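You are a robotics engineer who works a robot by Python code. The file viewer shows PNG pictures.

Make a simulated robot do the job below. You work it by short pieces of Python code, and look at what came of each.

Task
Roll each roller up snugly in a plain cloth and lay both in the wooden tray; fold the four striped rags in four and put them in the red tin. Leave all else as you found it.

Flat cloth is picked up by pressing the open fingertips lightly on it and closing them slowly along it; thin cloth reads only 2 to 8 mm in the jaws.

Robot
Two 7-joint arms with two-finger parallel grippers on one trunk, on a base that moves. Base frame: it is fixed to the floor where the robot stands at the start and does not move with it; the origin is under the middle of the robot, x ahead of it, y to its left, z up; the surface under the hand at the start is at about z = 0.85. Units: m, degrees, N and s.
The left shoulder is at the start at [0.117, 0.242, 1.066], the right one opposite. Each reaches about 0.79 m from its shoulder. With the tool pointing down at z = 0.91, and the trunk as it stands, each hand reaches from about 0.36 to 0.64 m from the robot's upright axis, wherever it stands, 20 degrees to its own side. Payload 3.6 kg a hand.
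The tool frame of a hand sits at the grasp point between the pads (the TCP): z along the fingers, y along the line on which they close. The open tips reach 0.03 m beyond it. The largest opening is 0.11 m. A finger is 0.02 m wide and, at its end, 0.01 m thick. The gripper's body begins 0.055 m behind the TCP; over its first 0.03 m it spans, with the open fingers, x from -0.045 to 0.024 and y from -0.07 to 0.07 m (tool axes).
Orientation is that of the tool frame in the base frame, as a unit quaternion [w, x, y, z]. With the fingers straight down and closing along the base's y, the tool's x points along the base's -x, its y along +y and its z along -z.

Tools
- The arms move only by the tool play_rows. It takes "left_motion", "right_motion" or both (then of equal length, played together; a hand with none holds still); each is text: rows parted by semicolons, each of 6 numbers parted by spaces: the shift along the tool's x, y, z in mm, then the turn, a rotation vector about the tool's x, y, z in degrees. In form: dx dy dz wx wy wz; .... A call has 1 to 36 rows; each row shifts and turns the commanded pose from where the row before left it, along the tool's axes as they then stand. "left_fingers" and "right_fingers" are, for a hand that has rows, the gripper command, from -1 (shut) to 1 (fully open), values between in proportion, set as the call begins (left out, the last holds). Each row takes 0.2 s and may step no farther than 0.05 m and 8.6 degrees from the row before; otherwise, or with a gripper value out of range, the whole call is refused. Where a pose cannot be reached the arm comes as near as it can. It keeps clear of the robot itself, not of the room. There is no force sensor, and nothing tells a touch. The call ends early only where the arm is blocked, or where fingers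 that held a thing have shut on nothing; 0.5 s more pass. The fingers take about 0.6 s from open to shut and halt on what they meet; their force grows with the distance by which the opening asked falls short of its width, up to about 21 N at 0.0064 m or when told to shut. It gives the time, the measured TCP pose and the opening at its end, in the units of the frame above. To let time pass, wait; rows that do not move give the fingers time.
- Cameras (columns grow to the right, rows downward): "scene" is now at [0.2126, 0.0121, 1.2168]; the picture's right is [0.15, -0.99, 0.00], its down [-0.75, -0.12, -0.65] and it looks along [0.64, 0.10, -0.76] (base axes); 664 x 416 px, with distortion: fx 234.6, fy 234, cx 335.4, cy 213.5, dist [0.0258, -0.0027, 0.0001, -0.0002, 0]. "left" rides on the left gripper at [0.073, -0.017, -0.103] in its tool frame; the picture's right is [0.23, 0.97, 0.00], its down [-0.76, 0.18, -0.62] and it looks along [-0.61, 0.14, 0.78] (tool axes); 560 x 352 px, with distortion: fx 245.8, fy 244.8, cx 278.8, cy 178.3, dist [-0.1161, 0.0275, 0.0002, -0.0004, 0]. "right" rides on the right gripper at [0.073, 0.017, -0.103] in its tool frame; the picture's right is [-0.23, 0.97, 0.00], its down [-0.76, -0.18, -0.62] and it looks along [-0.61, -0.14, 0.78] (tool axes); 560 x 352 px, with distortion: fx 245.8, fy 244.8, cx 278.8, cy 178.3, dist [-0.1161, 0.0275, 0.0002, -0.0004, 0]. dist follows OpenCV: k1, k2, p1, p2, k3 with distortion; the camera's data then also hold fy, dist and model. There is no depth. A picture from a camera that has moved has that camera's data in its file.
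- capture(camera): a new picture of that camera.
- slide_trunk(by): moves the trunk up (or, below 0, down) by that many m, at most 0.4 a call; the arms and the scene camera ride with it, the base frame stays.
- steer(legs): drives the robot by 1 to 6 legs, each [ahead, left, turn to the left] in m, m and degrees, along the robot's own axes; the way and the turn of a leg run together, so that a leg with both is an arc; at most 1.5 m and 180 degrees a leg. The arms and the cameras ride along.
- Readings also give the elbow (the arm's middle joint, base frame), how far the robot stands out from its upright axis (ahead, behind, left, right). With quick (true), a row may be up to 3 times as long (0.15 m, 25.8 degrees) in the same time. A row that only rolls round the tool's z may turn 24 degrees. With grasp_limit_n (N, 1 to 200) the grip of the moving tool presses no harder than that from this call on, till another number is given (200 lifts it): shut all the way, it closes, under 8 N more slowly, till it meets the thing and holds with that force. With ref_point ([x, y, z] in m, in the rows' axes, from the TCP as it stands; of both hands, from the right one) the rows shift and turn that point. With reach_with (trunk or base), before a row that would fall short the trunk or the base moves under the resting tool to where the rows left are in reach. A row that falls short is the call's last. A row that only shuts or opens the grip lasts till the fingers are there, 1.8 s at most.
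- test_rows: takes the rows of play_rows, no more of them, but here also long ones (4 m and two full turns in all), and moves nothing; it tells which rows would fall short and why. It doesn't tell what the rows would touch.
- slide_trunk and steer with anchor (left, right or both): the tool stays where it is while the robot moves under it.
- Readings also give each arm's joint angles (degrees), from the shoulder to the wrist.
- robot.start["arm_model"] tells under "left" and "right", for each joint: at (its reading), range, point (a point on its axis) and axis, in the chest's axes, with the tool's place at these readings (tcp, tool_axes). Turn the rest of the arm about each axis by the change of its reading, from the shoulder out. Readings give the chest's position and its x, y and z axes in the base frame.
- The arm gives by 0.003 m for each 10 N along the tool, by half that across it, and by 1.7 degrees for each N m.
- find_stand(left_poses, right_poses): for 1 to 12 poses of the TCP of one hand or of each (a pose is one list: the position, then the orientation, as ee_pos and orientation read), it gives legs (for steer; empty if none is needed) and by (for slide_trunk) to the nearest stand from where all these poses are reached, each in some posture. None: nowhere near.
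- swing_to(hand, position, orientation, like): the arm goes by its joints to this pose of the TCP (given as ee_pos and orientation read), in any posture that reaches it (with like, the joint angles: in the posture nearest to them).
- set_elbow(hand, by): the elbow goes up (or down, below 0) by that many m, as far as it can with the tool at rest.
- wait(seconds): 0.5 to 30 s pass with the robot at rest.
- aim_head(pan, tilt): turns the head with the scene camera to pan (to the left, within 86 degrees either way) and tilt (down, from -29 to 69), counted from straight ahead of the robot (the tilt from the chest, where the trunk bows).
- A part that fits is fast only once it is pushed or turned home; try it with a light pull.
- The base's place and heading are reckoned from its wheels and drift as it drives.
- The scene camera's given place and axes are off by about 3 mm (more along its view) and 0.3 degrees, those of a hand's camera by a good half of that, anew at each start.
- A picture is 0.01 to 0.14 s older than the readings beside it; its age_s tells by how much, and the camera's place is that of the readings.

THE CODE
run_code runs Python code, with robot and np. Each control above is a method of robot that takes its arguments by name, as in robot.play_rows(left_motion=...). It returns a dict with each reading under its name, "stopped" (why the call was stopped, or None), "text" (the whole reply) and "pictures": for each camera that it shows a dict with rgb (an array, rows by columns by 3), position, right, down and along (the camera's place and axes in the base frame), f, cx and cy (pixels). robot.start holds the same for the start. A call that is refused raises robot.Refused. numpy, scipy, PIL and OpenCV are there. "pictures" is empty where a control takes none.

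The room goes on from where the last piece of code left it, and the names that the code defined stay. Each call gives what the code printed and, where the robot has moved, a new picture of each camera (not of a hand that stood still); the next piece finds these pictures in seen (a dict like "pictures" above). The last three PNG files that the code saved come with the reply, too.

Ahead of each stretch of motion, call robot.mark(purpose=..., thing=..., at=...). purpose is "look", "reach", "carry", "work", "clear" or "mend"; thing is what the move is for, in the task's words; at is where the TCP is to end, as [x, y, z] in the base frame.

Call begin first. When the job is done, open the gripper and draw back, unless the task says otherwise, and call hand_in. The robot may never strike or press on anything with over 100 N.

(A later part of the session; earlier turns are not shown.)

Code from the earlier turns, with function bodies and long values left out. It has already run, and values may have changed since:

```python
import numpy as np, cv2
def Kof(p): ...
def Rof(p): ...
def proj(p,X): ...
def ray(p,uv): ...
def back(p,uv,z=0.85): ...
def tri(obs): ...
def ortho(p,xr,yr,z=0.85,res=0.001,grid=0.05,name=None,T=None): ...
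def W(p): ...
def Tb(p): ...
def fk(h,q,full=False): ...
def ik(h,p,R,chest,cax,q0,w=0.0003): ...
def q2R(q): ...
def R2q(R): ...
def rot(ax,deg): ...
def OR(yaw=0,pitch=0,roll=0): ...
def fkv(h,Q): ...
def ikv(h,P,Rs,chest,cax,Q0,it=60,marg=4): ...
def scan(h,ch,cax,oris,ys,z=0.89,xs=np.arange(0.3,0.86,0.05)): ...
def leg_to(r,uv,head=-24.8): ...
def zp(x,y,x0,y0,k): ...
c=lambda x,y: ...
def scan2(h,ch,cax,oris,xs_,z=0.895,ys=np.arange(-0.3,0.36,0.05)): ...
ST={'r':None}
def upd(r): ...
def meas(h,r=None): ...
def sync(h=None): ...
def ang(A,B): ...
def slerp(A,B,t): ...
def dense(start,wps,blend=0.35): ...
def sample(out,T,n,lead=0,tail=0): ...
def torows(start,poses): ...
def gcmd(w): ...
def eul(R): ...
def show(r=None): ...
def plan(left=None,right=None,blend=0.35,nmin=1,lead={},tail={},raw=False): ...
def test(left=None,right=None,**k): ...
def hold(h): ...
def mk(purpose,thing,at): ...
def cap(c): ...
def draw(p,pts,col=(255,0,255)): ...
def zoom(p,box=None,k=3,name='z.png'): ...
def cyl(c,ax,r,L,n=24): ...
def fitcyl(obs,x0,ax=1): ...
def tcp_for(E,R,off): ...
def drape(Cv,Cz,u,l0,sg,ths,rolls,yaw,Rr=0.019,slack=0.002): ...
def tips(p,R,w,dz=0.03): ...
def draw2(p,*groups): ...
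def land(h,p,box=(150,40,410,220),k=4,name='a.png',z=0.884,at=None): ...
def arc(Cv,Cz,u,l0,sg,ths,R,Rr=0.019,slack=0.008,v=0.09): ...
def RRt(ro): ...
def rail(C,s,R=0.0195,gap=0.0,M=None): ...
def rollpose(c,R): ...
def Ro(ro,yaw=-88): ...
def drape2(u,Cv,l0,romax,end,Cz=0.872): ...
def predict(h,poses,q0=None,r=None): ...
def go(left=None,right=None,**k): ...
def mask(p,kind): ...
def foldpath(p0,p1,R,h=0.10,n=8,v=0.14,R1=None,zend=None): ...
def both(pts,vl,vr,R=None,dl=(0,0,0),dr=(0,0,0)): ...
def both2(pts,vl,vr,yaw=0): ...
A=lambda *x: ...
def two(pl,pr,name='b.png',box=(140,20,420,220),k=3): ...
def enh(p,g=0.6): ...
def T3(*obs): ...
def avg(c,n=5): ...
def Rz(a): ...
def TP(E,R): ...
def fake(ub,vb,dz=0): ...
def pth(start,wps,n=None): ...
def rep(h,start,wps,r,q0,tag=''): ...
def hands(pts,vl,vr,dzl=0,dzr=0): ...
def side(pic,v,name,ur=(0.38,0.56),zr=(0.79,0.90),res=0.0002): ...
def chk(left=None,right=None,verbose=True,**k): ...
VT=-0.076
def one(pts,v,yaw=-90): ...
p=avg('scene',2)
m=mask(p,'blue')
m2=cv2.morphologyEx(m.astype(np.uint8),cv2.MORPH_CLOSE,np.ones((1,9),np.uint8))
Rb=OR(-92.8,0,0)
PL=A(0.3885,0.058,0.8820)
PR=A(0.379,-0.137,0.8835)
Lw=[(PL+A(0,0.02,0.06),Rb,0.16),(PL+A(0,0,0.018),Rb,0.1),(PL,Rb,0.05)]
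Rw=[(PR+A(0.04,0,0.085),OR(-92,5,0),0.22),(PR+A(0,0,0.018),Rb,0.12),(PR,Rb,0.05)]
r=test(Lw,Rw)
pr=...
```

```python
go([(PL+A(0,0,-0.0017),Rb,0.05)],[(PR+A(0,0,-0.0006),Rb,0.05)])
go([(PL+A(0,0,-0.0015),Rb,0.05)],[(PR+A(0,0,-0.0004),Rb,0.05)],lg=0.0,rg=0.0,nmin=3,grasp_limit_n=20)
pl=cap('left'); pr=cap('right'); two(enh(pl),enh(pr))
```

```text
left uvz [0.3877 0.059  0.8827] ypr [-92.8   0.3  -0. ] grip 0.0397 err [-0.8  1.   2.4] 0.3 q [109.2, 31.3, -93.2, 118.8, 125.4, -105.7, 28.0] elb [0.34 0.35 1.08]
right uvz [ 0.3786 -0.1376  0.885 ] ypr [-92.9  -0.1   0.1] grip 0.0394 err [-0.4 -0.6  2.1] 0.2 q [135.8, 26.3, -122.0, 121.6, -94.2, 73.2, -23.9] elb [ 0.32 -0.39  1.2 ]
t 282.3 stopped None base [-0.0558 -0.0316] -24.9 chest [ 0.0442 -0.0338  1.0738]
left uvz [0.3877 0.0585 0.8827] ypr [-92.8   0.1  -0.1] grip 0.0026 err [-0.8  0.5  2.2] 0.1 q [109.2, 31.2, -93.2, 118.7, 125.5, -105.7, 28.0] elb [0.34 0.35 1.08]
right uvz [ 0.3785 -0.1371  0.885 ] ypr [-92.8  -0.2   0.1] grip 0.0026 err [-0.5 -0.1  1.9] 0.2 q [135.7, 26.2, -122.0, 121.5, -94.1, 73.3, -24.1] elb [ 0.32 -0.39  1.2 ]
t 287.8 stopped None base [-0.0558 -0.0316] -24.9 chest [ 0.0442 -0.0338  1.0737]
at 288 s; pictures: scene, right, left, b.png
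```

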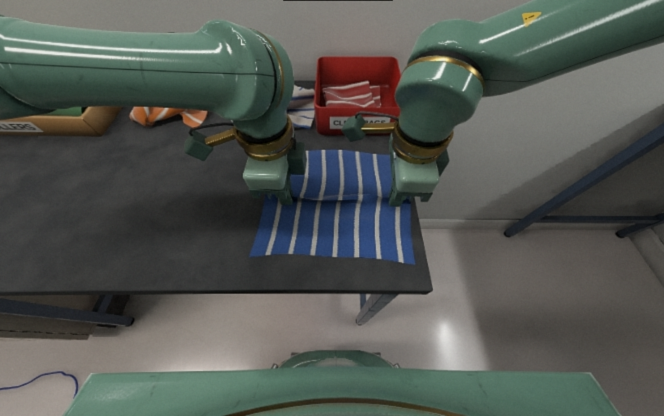

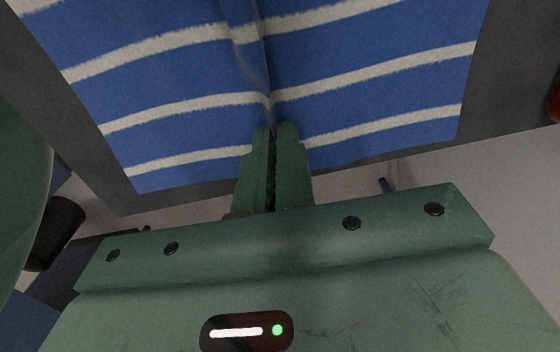

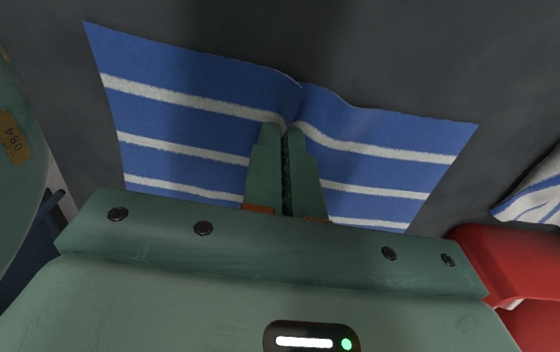

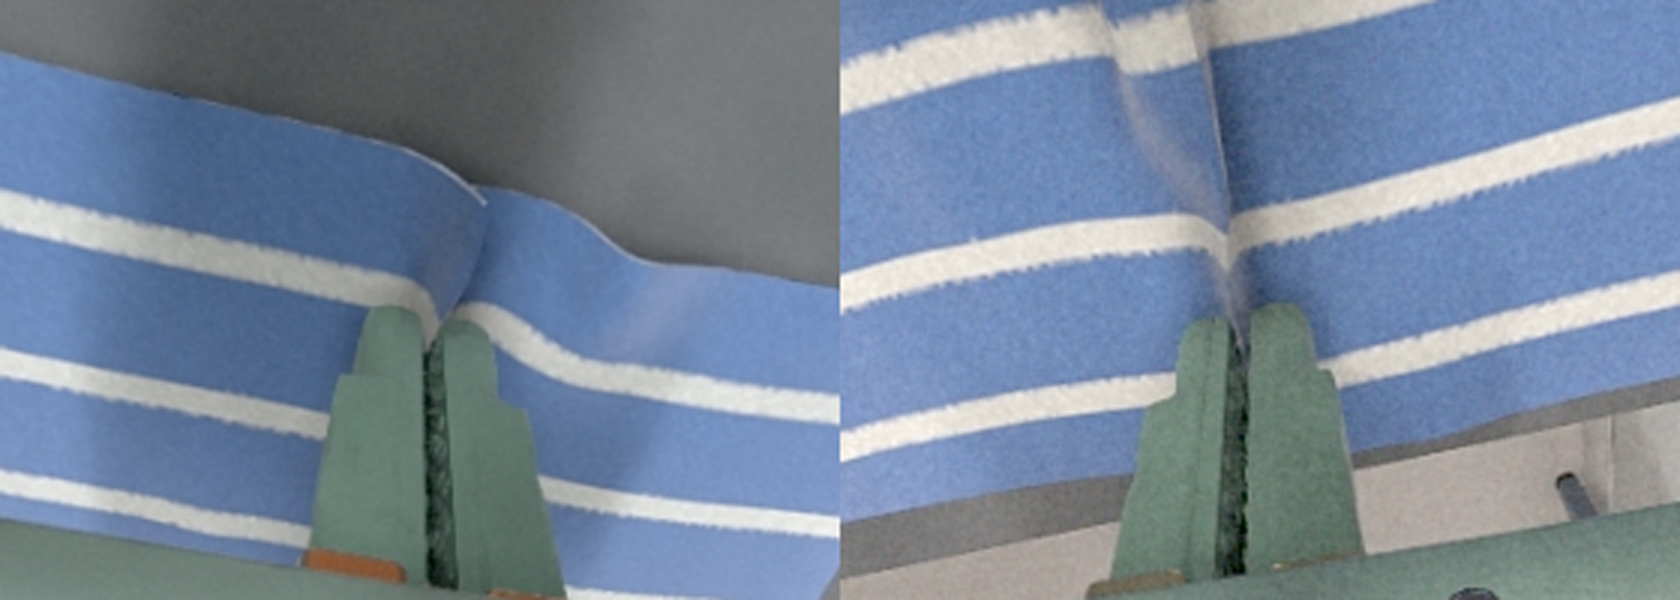

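```python
VL,VR=0.024,-0.171
Lw=[(A(0.382,0.055,0.94),OR(-92,0,0),0.12),(TP((0.355,VL,0.982),OR(-90,3,0)),OR(-90,3,0),0.12)]
Rw=[(A(0.376,-0.140,0.941),OR(-92,0,0),0.12),(TP((0.355,VR,0.984),OR(-90,3,0)),OR(-90,3,0),0.12)]
chk(Lw,Rw); r=test(Lw,Rw)
if 'every row' in r['text']:
    mk('work','blue striped rag',Rw[-1][0])
    go(Lw,Rw,lg=0.0,rg=0.0,grasp_limit_n=200)
    p=avg('scene',2); pl=cap('left'); pr=cap('right'); two(enh(pl),enh(pr),box=(130,0,430,220))
    zoom(enh(p),(250,120,480,290),5,'a.png')
```

```text
left 6 rows; elbow min z 1.101 end [0.33 0.31 1.19] ik err 0.0000 margins [ 40.  48.  54.  25.  17.  55. 134.] q end [ 130.   25.  -89.  118.  147. -109.   38.]
right 6 rows; elbow min z 9.000 end [ 0.25 -0.44  1.26] ik err 0.0000 margins [ 16.  50.  26.  19.  72.  75. 132.] q end [ 154.   36. -116.  125.  -84.   89.  -40.]
6 rows: every row is in reach
left uvz [0.3526 0.0243 1.012 ] ypr [-89.9   3.    0.1] grip 0.0026 err [-0.8  0.3  0. ] 0.1 q [130.7, 25.0, -89.4, 118.0, 147.2, -108.7, 37.9] elb [0.33 0.31 1.19]
right uvz [ 0.353  -0.171   1.0148] ypr [-90.   3.  -0.] grip 0.0026 err [-0.4 -0.   0.8] 0.1 q [153.5, 36.6, -114.3, 125.4, -84.2, 89.7, -39.8] elb [ 0.25 -0.44  1.26]
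t 289.5 stopped None base [-0.0558 -0.0316] -24.9 chest [ 0.0447 -0.034   1.0731]
at 291 s; pictures: scene, right, left, b.png, a.png
```

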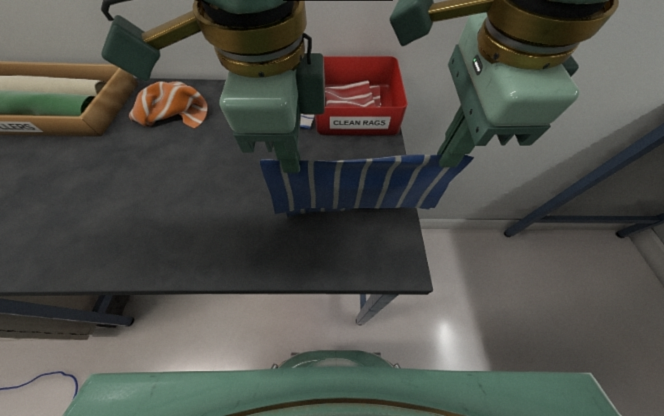

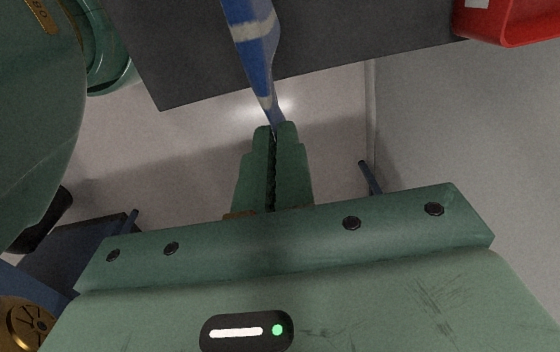

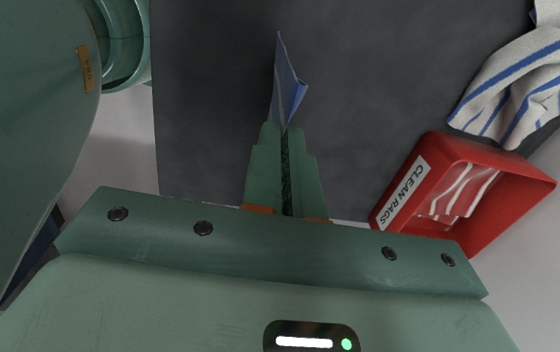

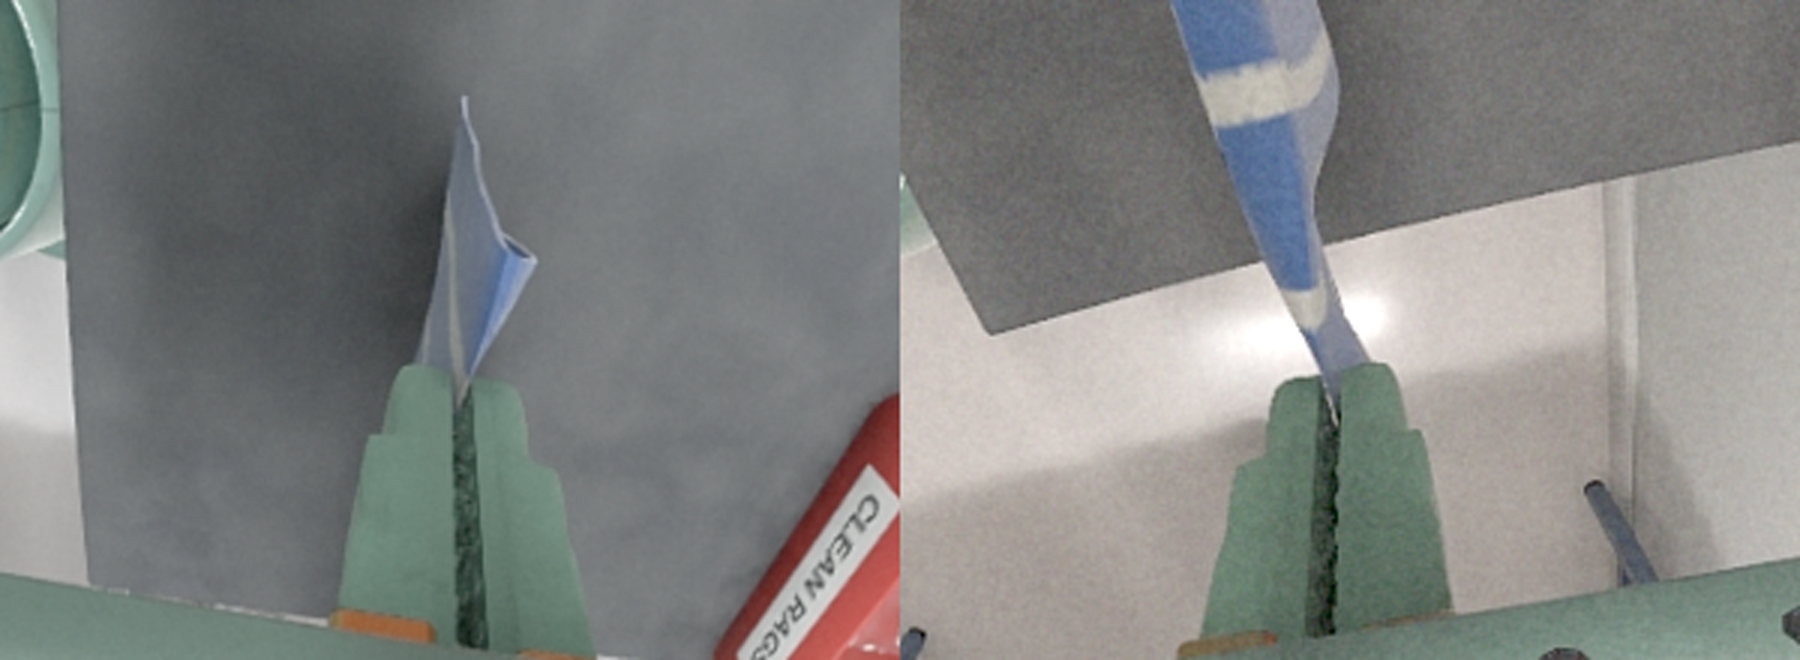

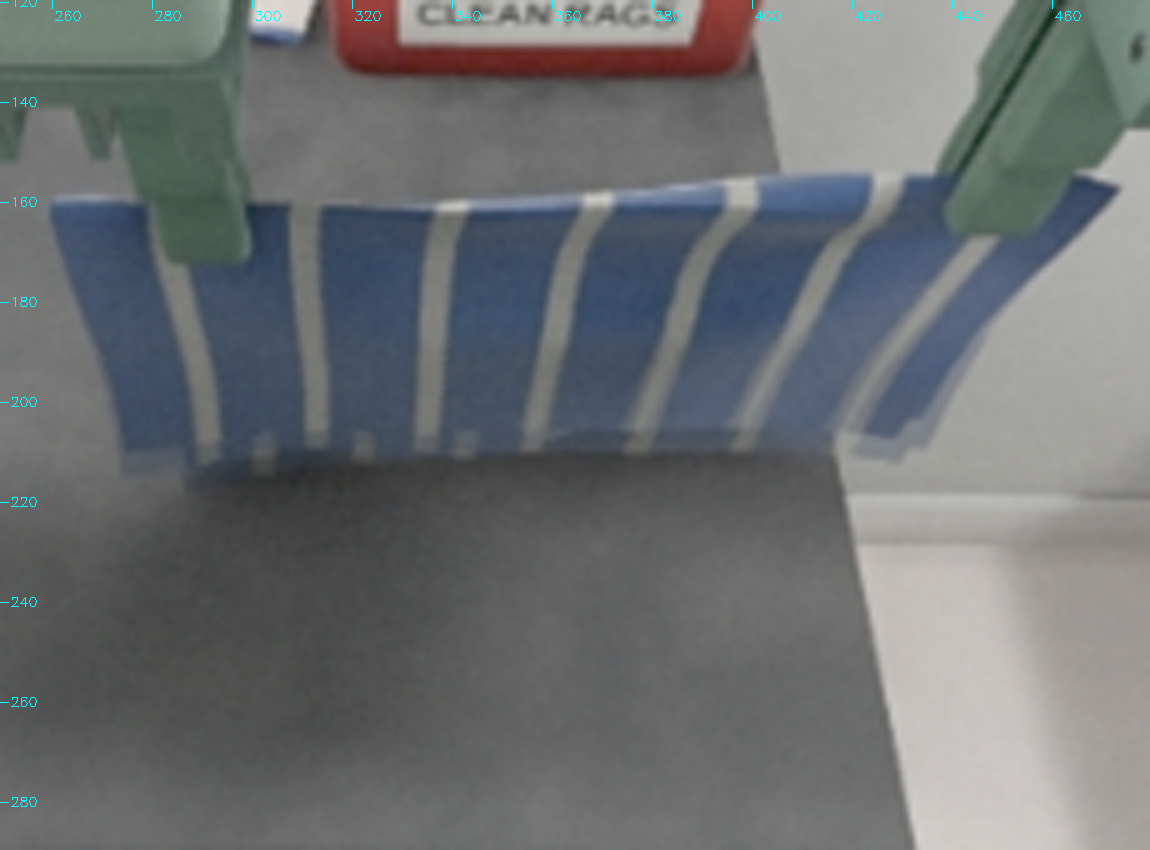

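```python
VL,VR=0.017,-0.178
Lw,Rw=hands([(0.375,0.962,0,0,0.10),(0.41,0.928,-5,0,0.11),(0.462,0.882,-14,0,0.11),(0.482,0.872,-18,0,0.07)],VL,VR,dzl=-0.002)
chk(Lw,Rw); r=test(Lw,Rw)
if 'every row' in r['text']:
    mk('work','blue striped rag',Rw[-1][0])
    go(Lw,Rw)
    p=avg('scene',2); pl=cap('left'); pr=cap('right'); two(enh(pl),enh(pr),box=(100,0,400,220))
    ortho(enh(p),(0.3,0.6),(-0.26,0.1),z=0.856,res=0.0004,T=W,name='a.png',grid=0.02)
```

```text
left 9 rows; elbow min z 1.087 end [0.37 0.25 1.09] ik err 0.0000 margins [ 42.  35.  53.  29.  13.  44. 137.] q end [ 109.   12.  -94.   71.  151. -120.   10.]
right 9 rows; elbow min z 9.000 end [ 0.35 -0.36  1.17] ik err 0.0000 margins [19. 44. 22. 21. 79. 66. 96.] q end [ 129.   21. -125.   80.  -79.   98.  -76.]
9 rows: every row is in reach
left uvz [0.4902 0.0184 0.8981] ypr [-90.2 -18.    0.1] grip 0.0026 err [-1.1  1.4 -0.4] 0.2 q [109.7, 12.8, -94.8, 71.7, 151.3, -119.8, 9.8] elb [0.37 0.25 1.09]
right uvz [ 0.4915 -0.1781  0.901 ] ypr [-89.8 -18.1   0.1] grip 0.0026 err [ 0.2 -0.1  0.5] 0.3 q [128.2, 21.1, -124.5, 80.4, -80.2, 99.1, -75.8] elb [ 0.35 -0.37  1.17]
t 293.4 stopped None base [-0.0558 -0.0316] -24.9 chest [ 0.0447 -0.0339  1.0732]
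at 294 s; pictures: scene, right, left, b.png, a.png
```

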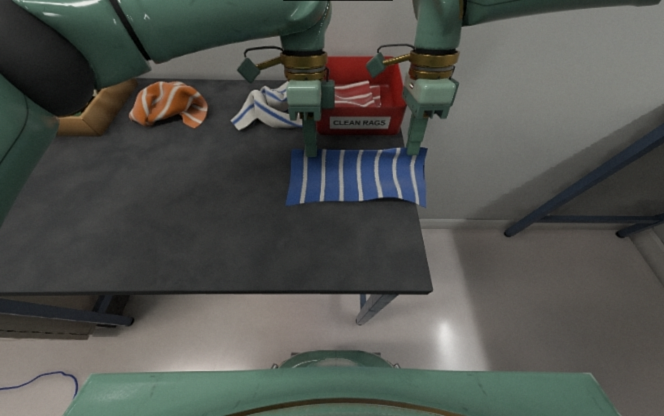

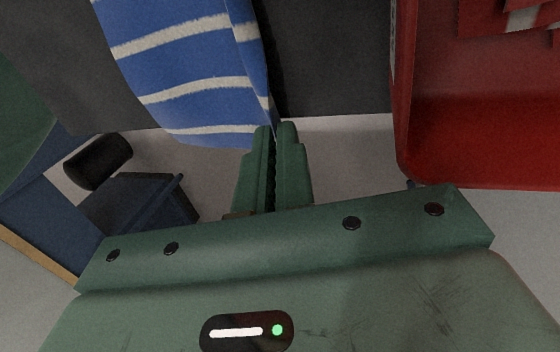

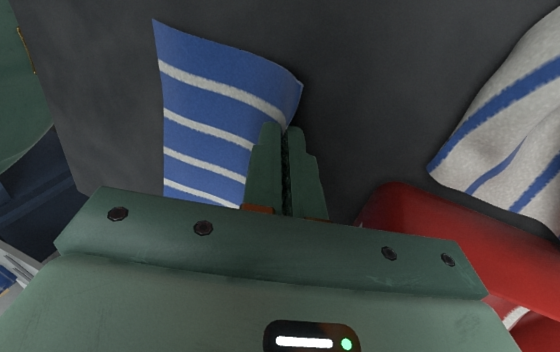

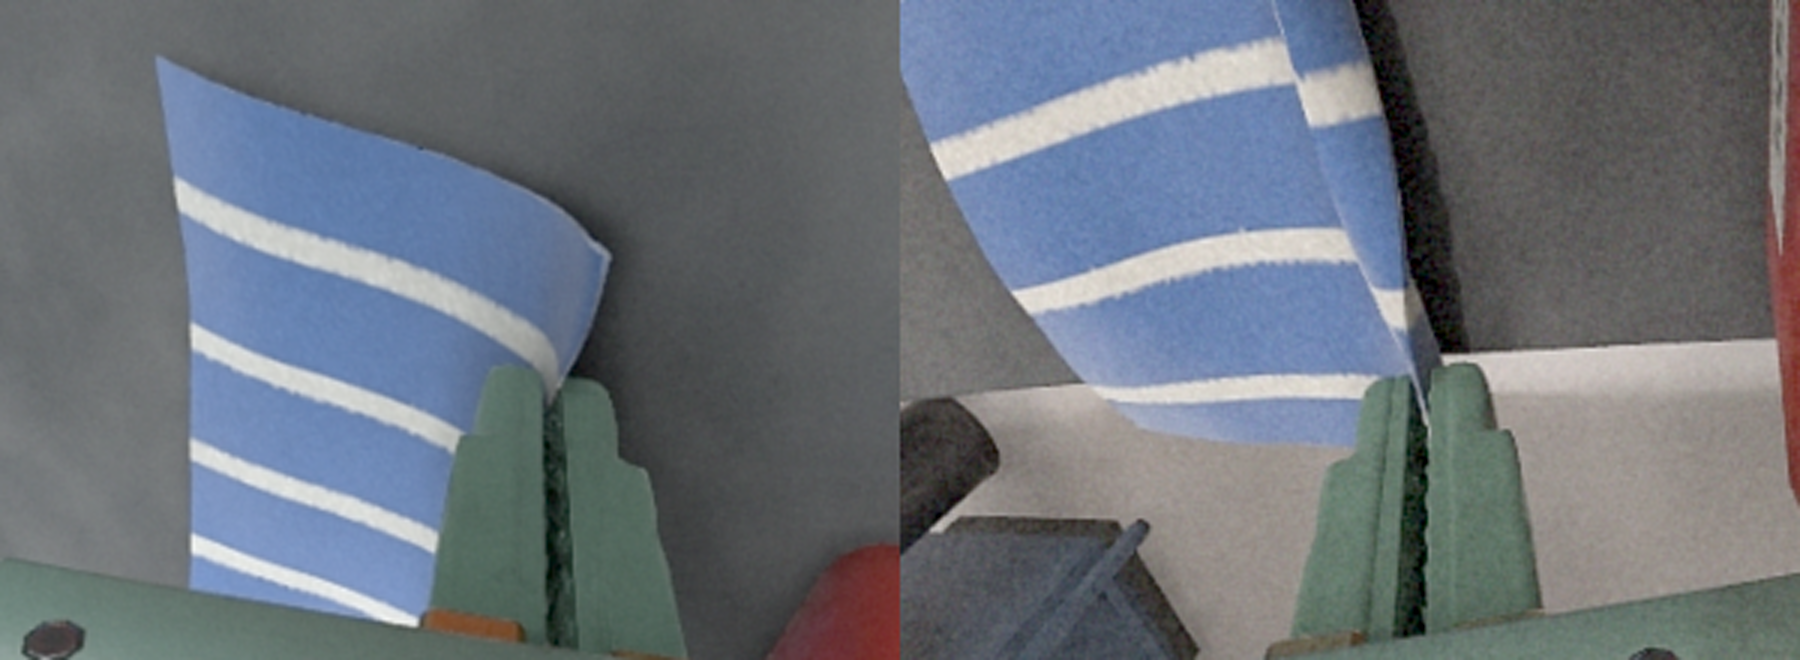

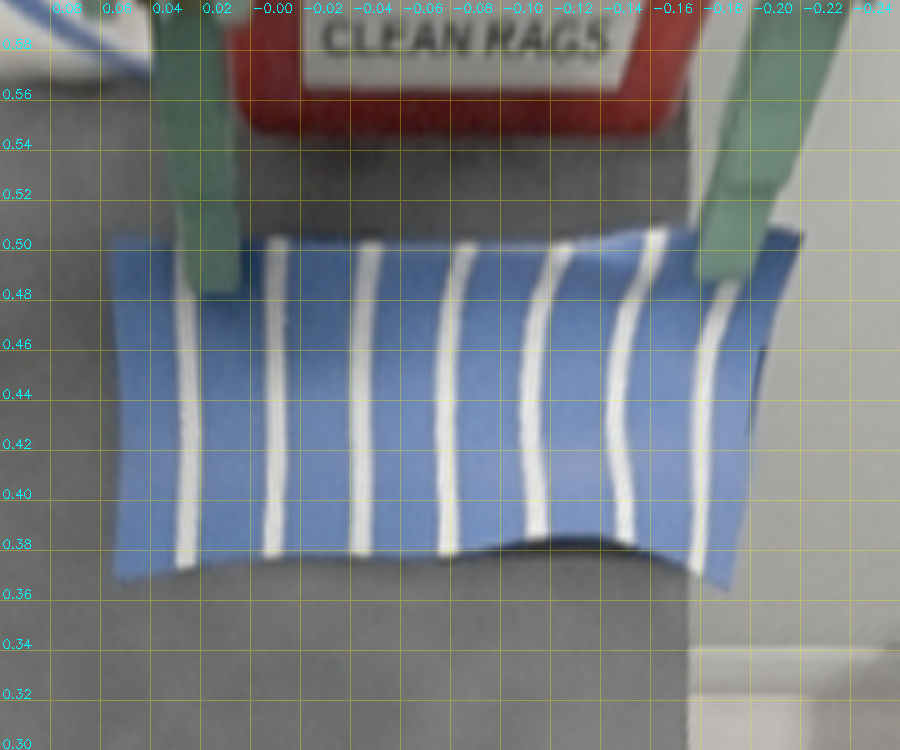

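```python
Rc=OR(-180,0,105)
R1=OR(-90,-15,0)
Lw=[(TP((0.490,0.022,0.905),R1),R1,0.10),(A(0.45,0.12,0.99),OR(-90,0,0),0.18),(A(0.42,0.20,1.0),OR(-90,10,0),0.18)]
Rw=[(TP((0.488,-0.190,0.900),R1),R1,0.10),(TP((0.46,-0.26,0.90),OR(-120,-5,30)),OR(-120,-5,30),0.18),(TP((0.443,-0.245,0.842),Rc),Rc,0.15)]
kw=dict(lead={'left':1,'right':1},tail={'left':8},blend=0.3)
chk(Lw,Rw,**kw); r=test(Lw,Rw,**kw)
if 'every row' in r['text']:
    mk('clear','blue striped rag',Rw[-1][0])
    go(Lw,Rw,lg=0.015,rg=0.015,**kw)
    p=avg('scene',2); pr=avg('right',2)
    ortho(enh(p),(0.3,0.6),(-0.26,0.1),z=0.856,res=0.0004,T=W,name='a.png',grid=0.02)
    zoom(enh(pr),(170,0,370,220),5,'b.png')
```

```text
left 19 rows; elbow min z 1.088 end [0.25 0.45 1.13] ik err 0.0000 margins [ 46.  35.  52.  23.  11.  43. 155.] q end [ 124.   56.  -88.  121.  138. -117.   15.]
right 19 rows; elbow min z 9.000 end [ 0.24 -0.52  0.98] ik err 0.0000 margins [38. 44. 22. 46. 83. 65. 95.] q end [  81.   57. -109.   77.   -9.   99.  -77.]
19 rows: every row is in reach
left uvz [0.4193 0.201  1.0005] ypr [-89.9   9.9   0.2] grip 0.0154 err [-0.7  1.   0.5] 0.2 q [123.4, 56.0, -86.7, 121.6, 138.9, -118.5, 16.3] elb [0.25 0.45 1.13]
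right uvz [ 0.4428 -0.2749  0.8346] ypr [180.   -0.  104.8] grip 0.0147 err [-0.2 -1.   0.4] 0.2 q [80.9, 57.2, -108.7, 77.3, -8.9, 98.6, -76.5] elb [ 0.24 -0.52  0.98]
t 298.1 stopped None base [-0.0558 -0.0316] -24.9 chest [ 0.0454 -0.0338  1.0719]
at 298 s; pictures: scene, right, left, a.png, b.png
```

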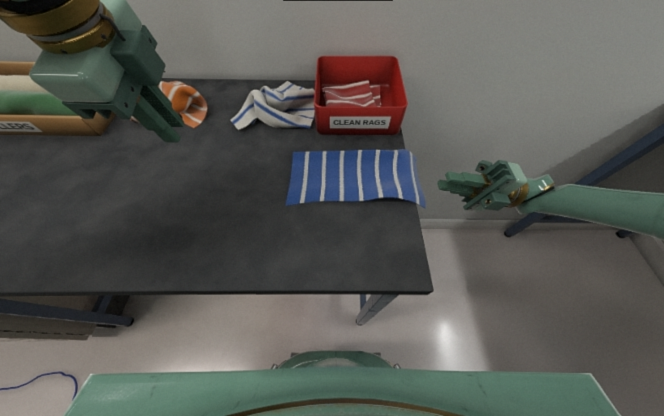

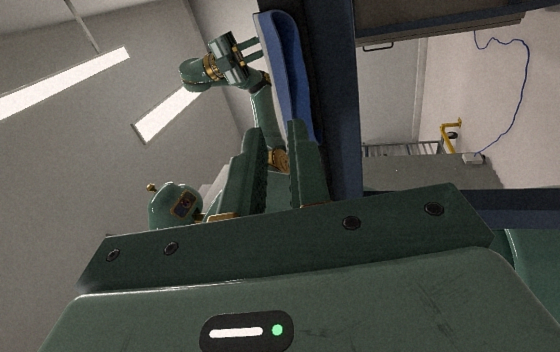

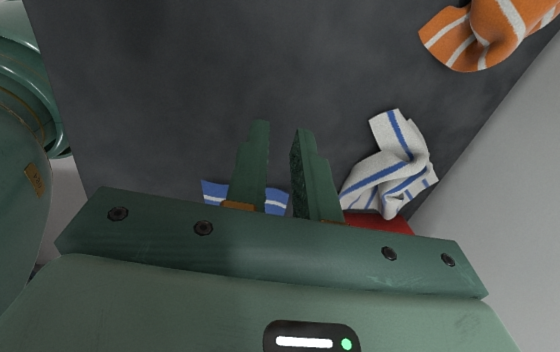

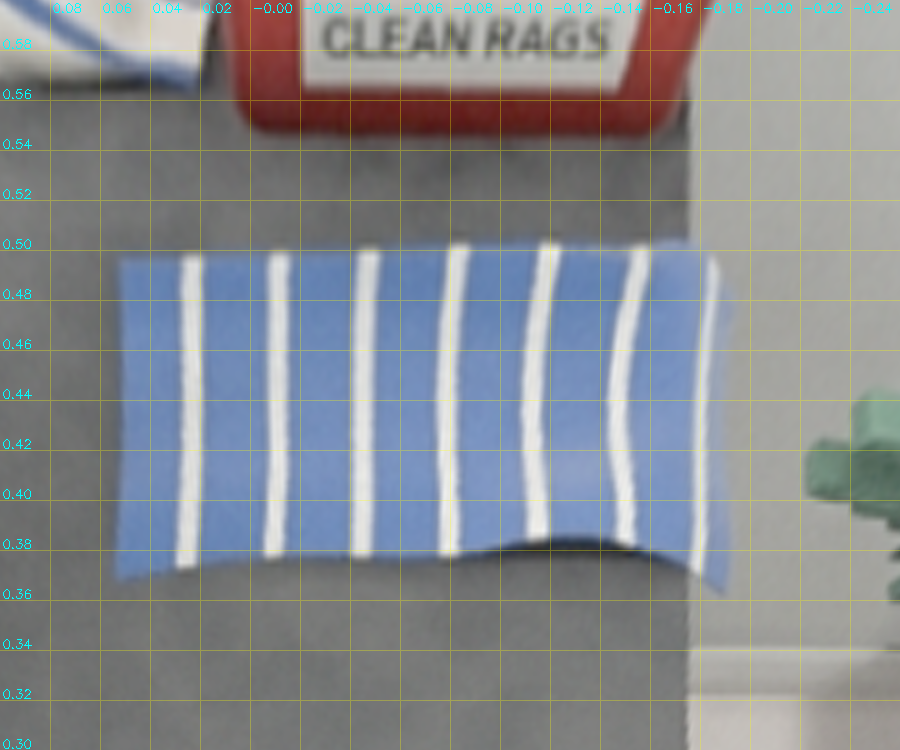

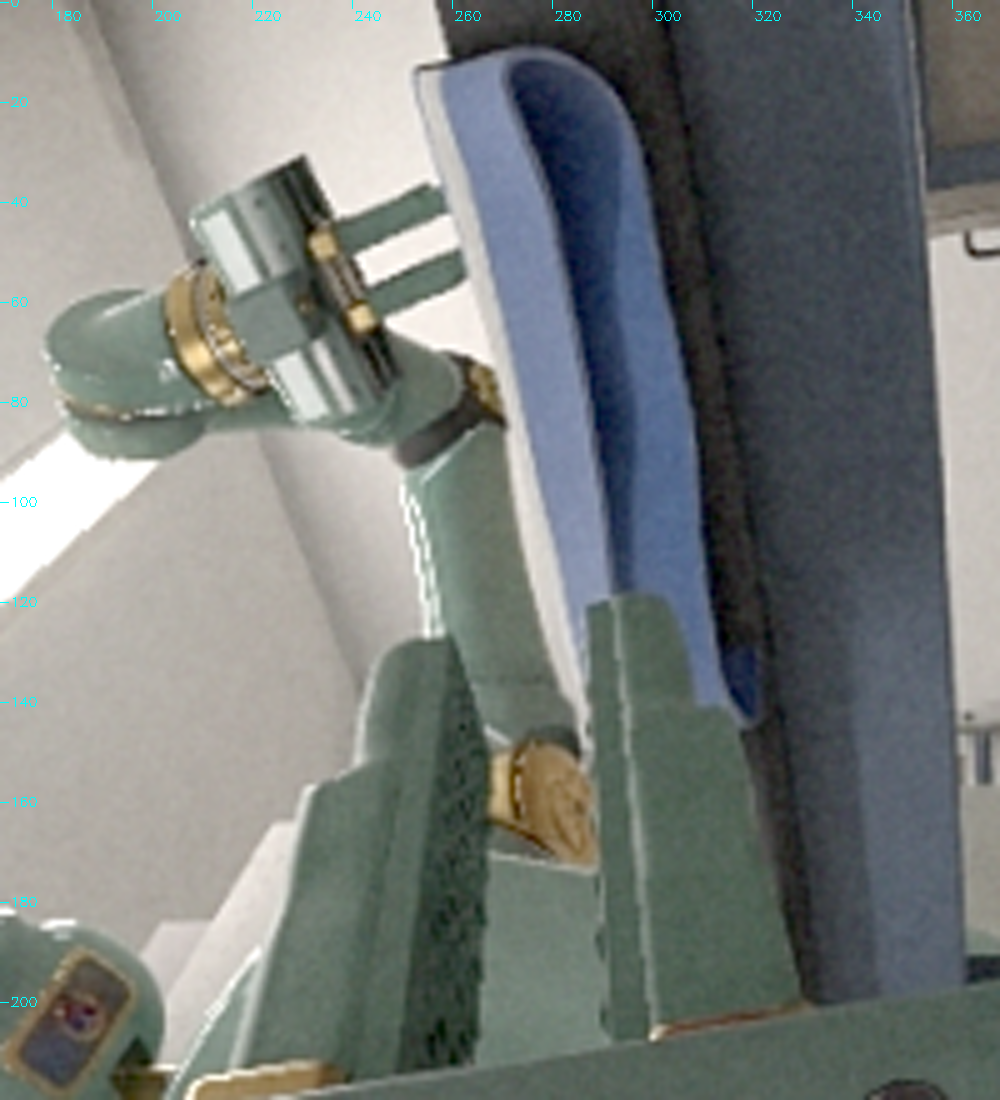

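```python
side(enh(pr),-0.190,'c.png',ur=(0.35,0.53))
zoom(enh(p),(385,135,455,215),11,'a.png')
```

```text
at 298 s; pictures: c.png, a.png
```

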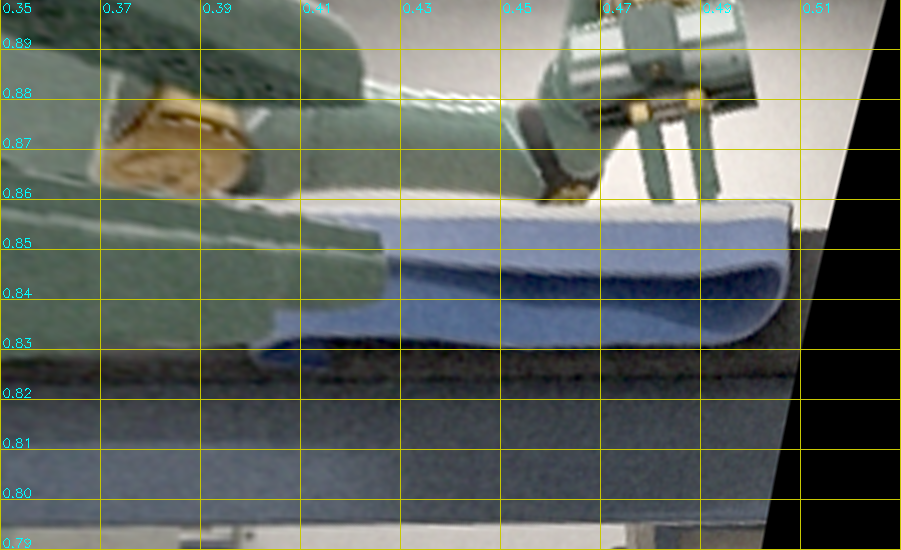

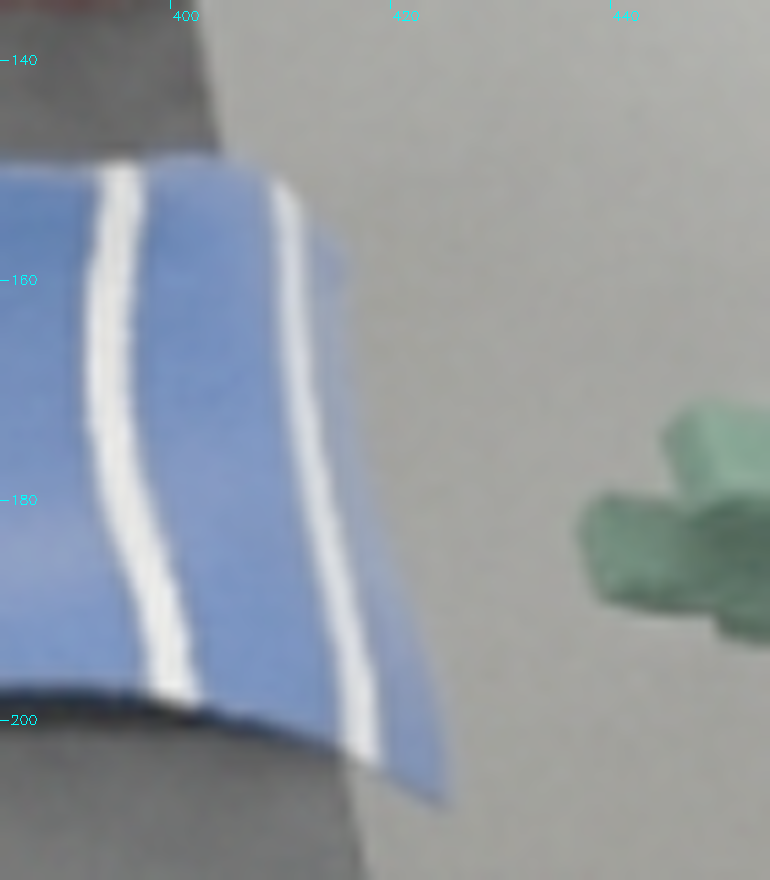

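```python
UC=0.441
def CP(v,z,s=0.05): return (TP((UC,v,z),Rc),Rc,s)
mk('reach','blue striped rag',CP(-0.184,0.859)[0])
go(None,[CP(-0.222,0.838,0.06),CP(-0.1908,0.844,0.08)],rg=0.05,quiet=True)
pr0=avg('right',2)
raw=[CP(-0.1908,0.847)[:2],CP(-0.1965,0.853)[:2],CP(-0.198,0.857)[:2],CP(-0.191,0.858)[:2],CP(-0.1852,0.858)[:2]]
go(None,raw,raw=True,rg=0.015,grasp_limit_n=20)
p=avg('scene',2); pr=avg('right',2)
two(enh(pr0),enh(pr),box=(170,0,370,220),k=4.5)
zoom(enh(p),(385,135,455,215),11,'a.png')
```

```text
left uvz [0.4194 0.2009 1.0004] ypr [-89.9   9.9   0.2] grip 0.0154 err [-0.6  0.9  0.4] 0.2 q [123.2, 56.0, -86.7, 121.6, 138.7, -118.4, 16.2] elb [0.25 0.45 1.13]
right uvz [ 0.4406 -0.2148  0.851 ] ypr [179.7  -0.1 104.8] grip 0.0147 err [-0.4 -0.6  0.8] 0.4 q [83.4, 55.1, -109.2, 86.7, -0.8, 84.6, -73.1] elb [ 0.25 -0.51  0.98]
t 300.8 stopped None base [-0.0558 -0.0316] -24.9 chest [ 0.0451 -0.0338  1.0728]
at 301 s; pictures: scene, right, b.png, a.png
```

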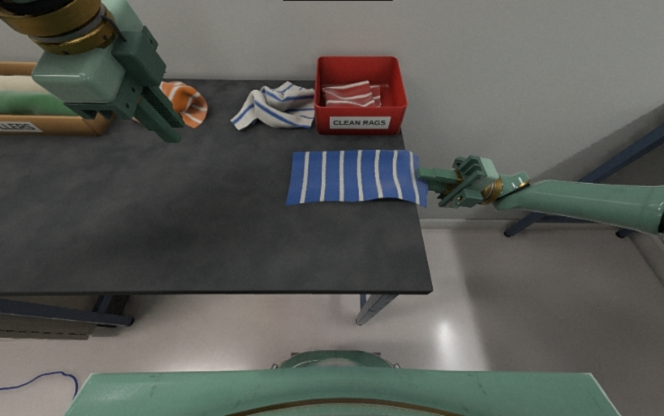

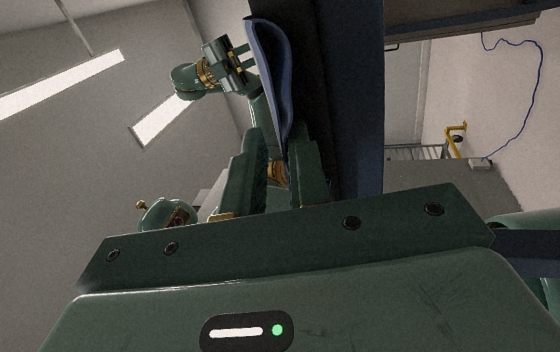

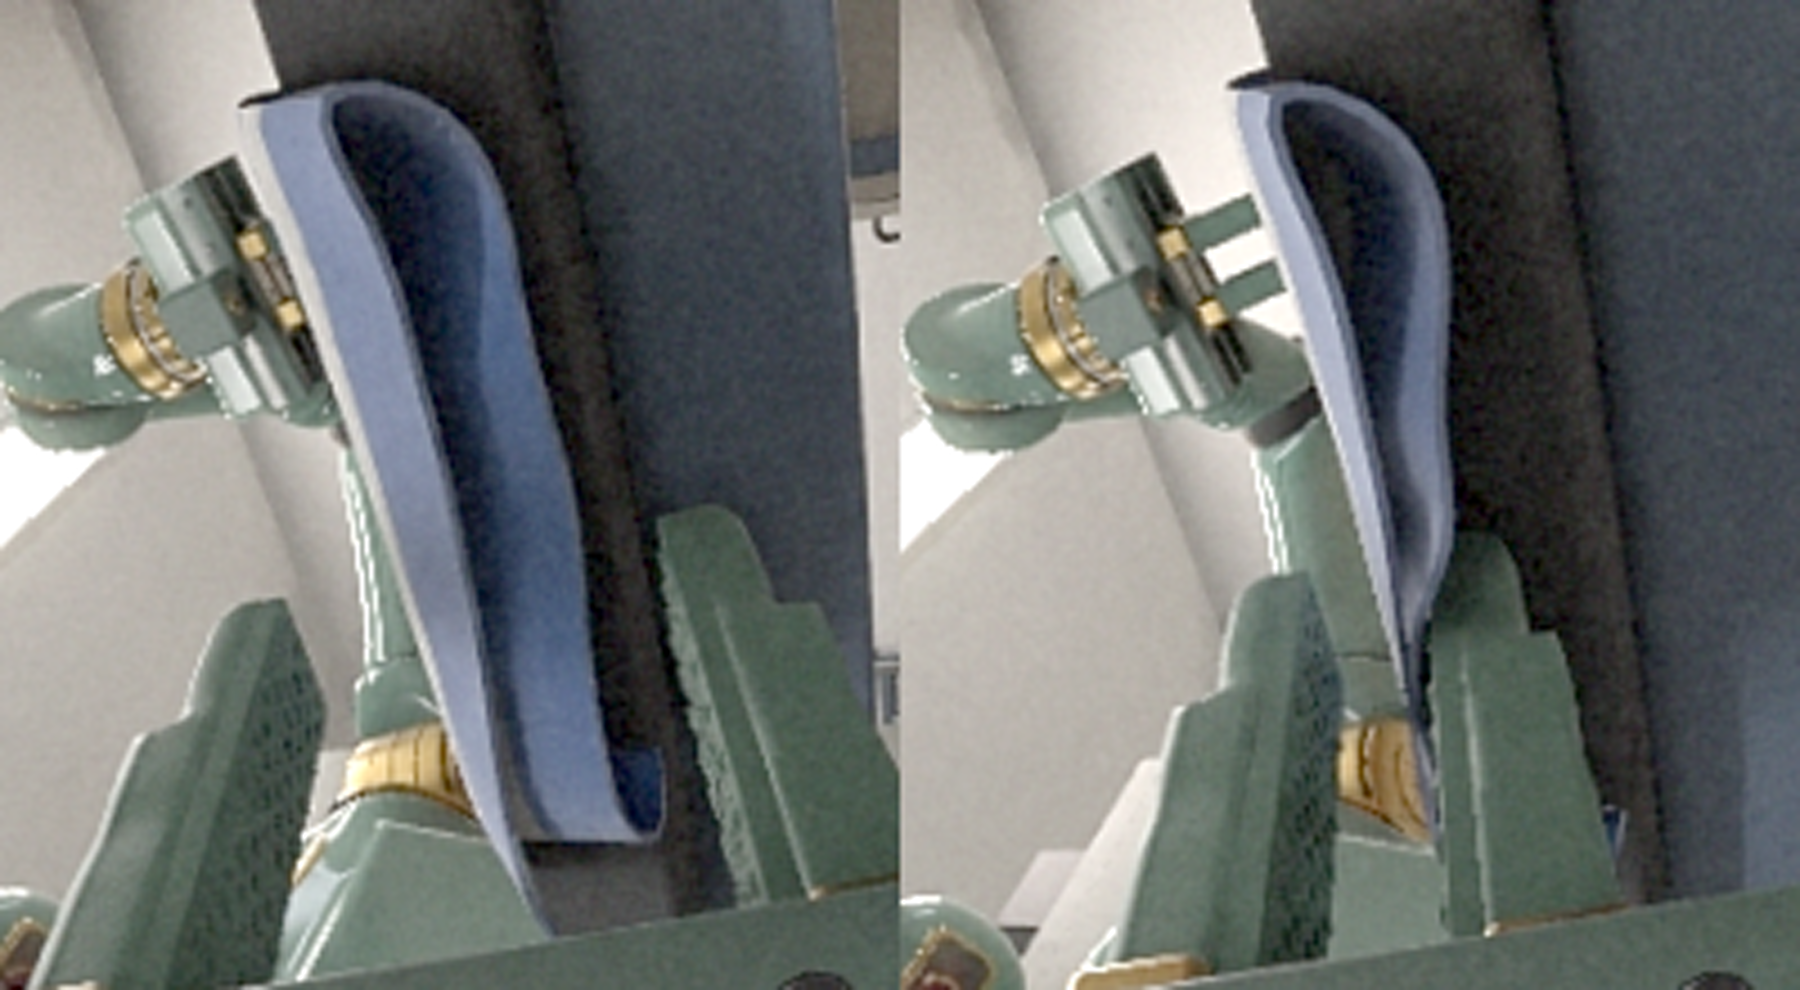

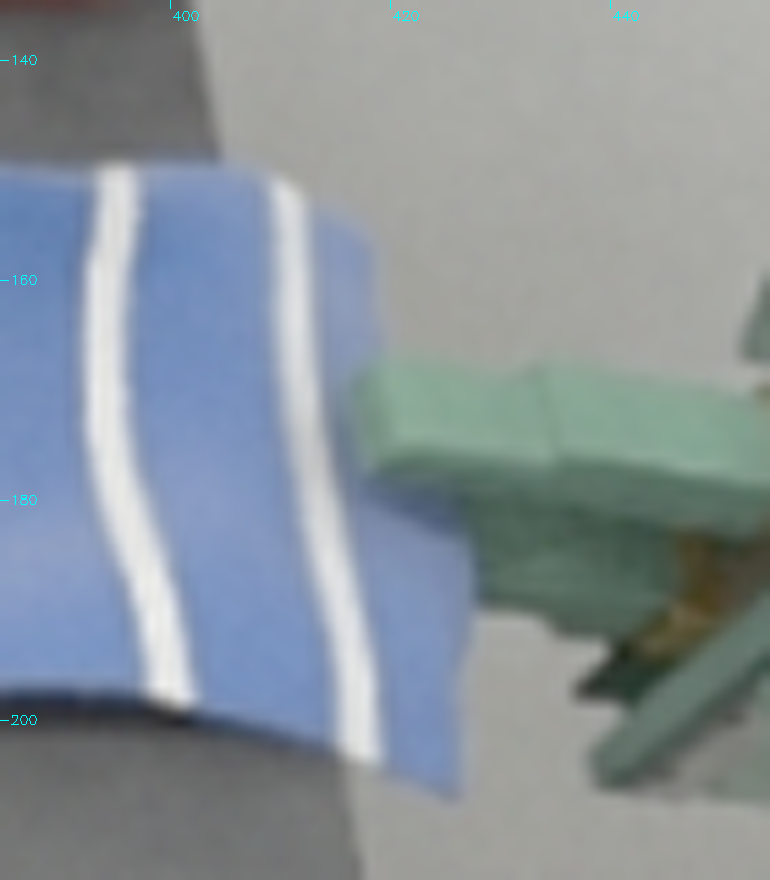

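```python
go(None,[CP(-0.1835,0.860,0.02)],rg=0.0,grasp_limit_n=200,nmin=2)
if 0.001<ST['r']['right_grip_width']<0.012:
    R0_=OR(-180,0,88); R1_=OR(-180,0,60); Ra=OR(-178,0,28); Rb=OR(-165,3,3); Rt=OR(-90,14,0)
    Rw=[(TP((UC,-0.182,0.888),R0_),R0_,0.12),(TP((UC,-0.16,0.945),R1_),R1_,0.15),(TP((UC,-0.105,1.04),Ra),Ra,0.16),(TP((0.445,-0.075,1.135),Rb),Rb,0.16),(TP((0.49,-0.078,1.185),OR(-125,10,0)),OR(-125,10,0),0.13),(TP((0.583,-0.085,1.18),Rt),Rt,0.10)]
    chk(None,Rw); r=test(None,Rw)
    if 'every row' in r['text']:
        mk('carry','blue striped rag',Rw[-1][0])
        go(None,Rw)
p=avg('scene',2); pr=avg('right',2)
zoom(enh(p),(300,0,430,120),8,'a.png')
zoom(enh(pr),(150,0,380,220),5,'b.png')
```

```text
left uvz [0.4194 0.2009 1.0004] ypr [-89.9   9.9   0.2] grip 0.0154 err [-0.6  0.9  0.4] 0.2 q [123.1, 56.0, -86.7, 121.6, 138.7, -118.4, 16.2] elb [0.25 0.45 1.13]
right uvz [ 0.4404 -0.2129  0.8532] ypr [179.7  -0.1 104.9] grip 0.0026 err [-0.6 -0.4  1. ] 0.3 q [83.6, 55.2, -109.2, 87.3, -0.5, 84.0, -72.8] elb [ 0.25 -0.52  0.98]
t 301.6 stopped None base [-0.0558 -0.0316] -24.9 chest [ 0.0451 -0.0338  1.0728]
right 23 rows; elbow min z 1.260 end [ 0.3  -0.2   1.26] ik err 0.0000 margins [ 1. 12. 10. 21. 89. 40. 65.] q end [ 149.  -11. -137.   23.  -75.  124. -107.]
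23 rows: every row is in reach
left uvz [0.4195 0.2011 1.0003] ypr [-89.9   9.9   0.2] grip 0.0154 err [-0.5  1.1  0.3] 0.2 q [123.2, 56.0, -86.7, 121.6, 138.7, -118.4, 16.2] elb [0.25 0.45 1.13]
right uvz [ 0.5762 -0.0844  1.2097] ypr [-89.9  13.8  -0.1] grip 0.0026 err [0.5 0.6 0.6] 0.2 q [146.7, -10.2, -124.8, 21.2, -90.3, 128.1, -108.0] elb [ 0.3  -0.2   1.25]
t 306.9 stopped None base [-0.0558 -0.0316] -24.9 chest [ 0.0452 -0.0334  1.0728]
at 309 s; pictures: scene, right, a.png, b.png
```

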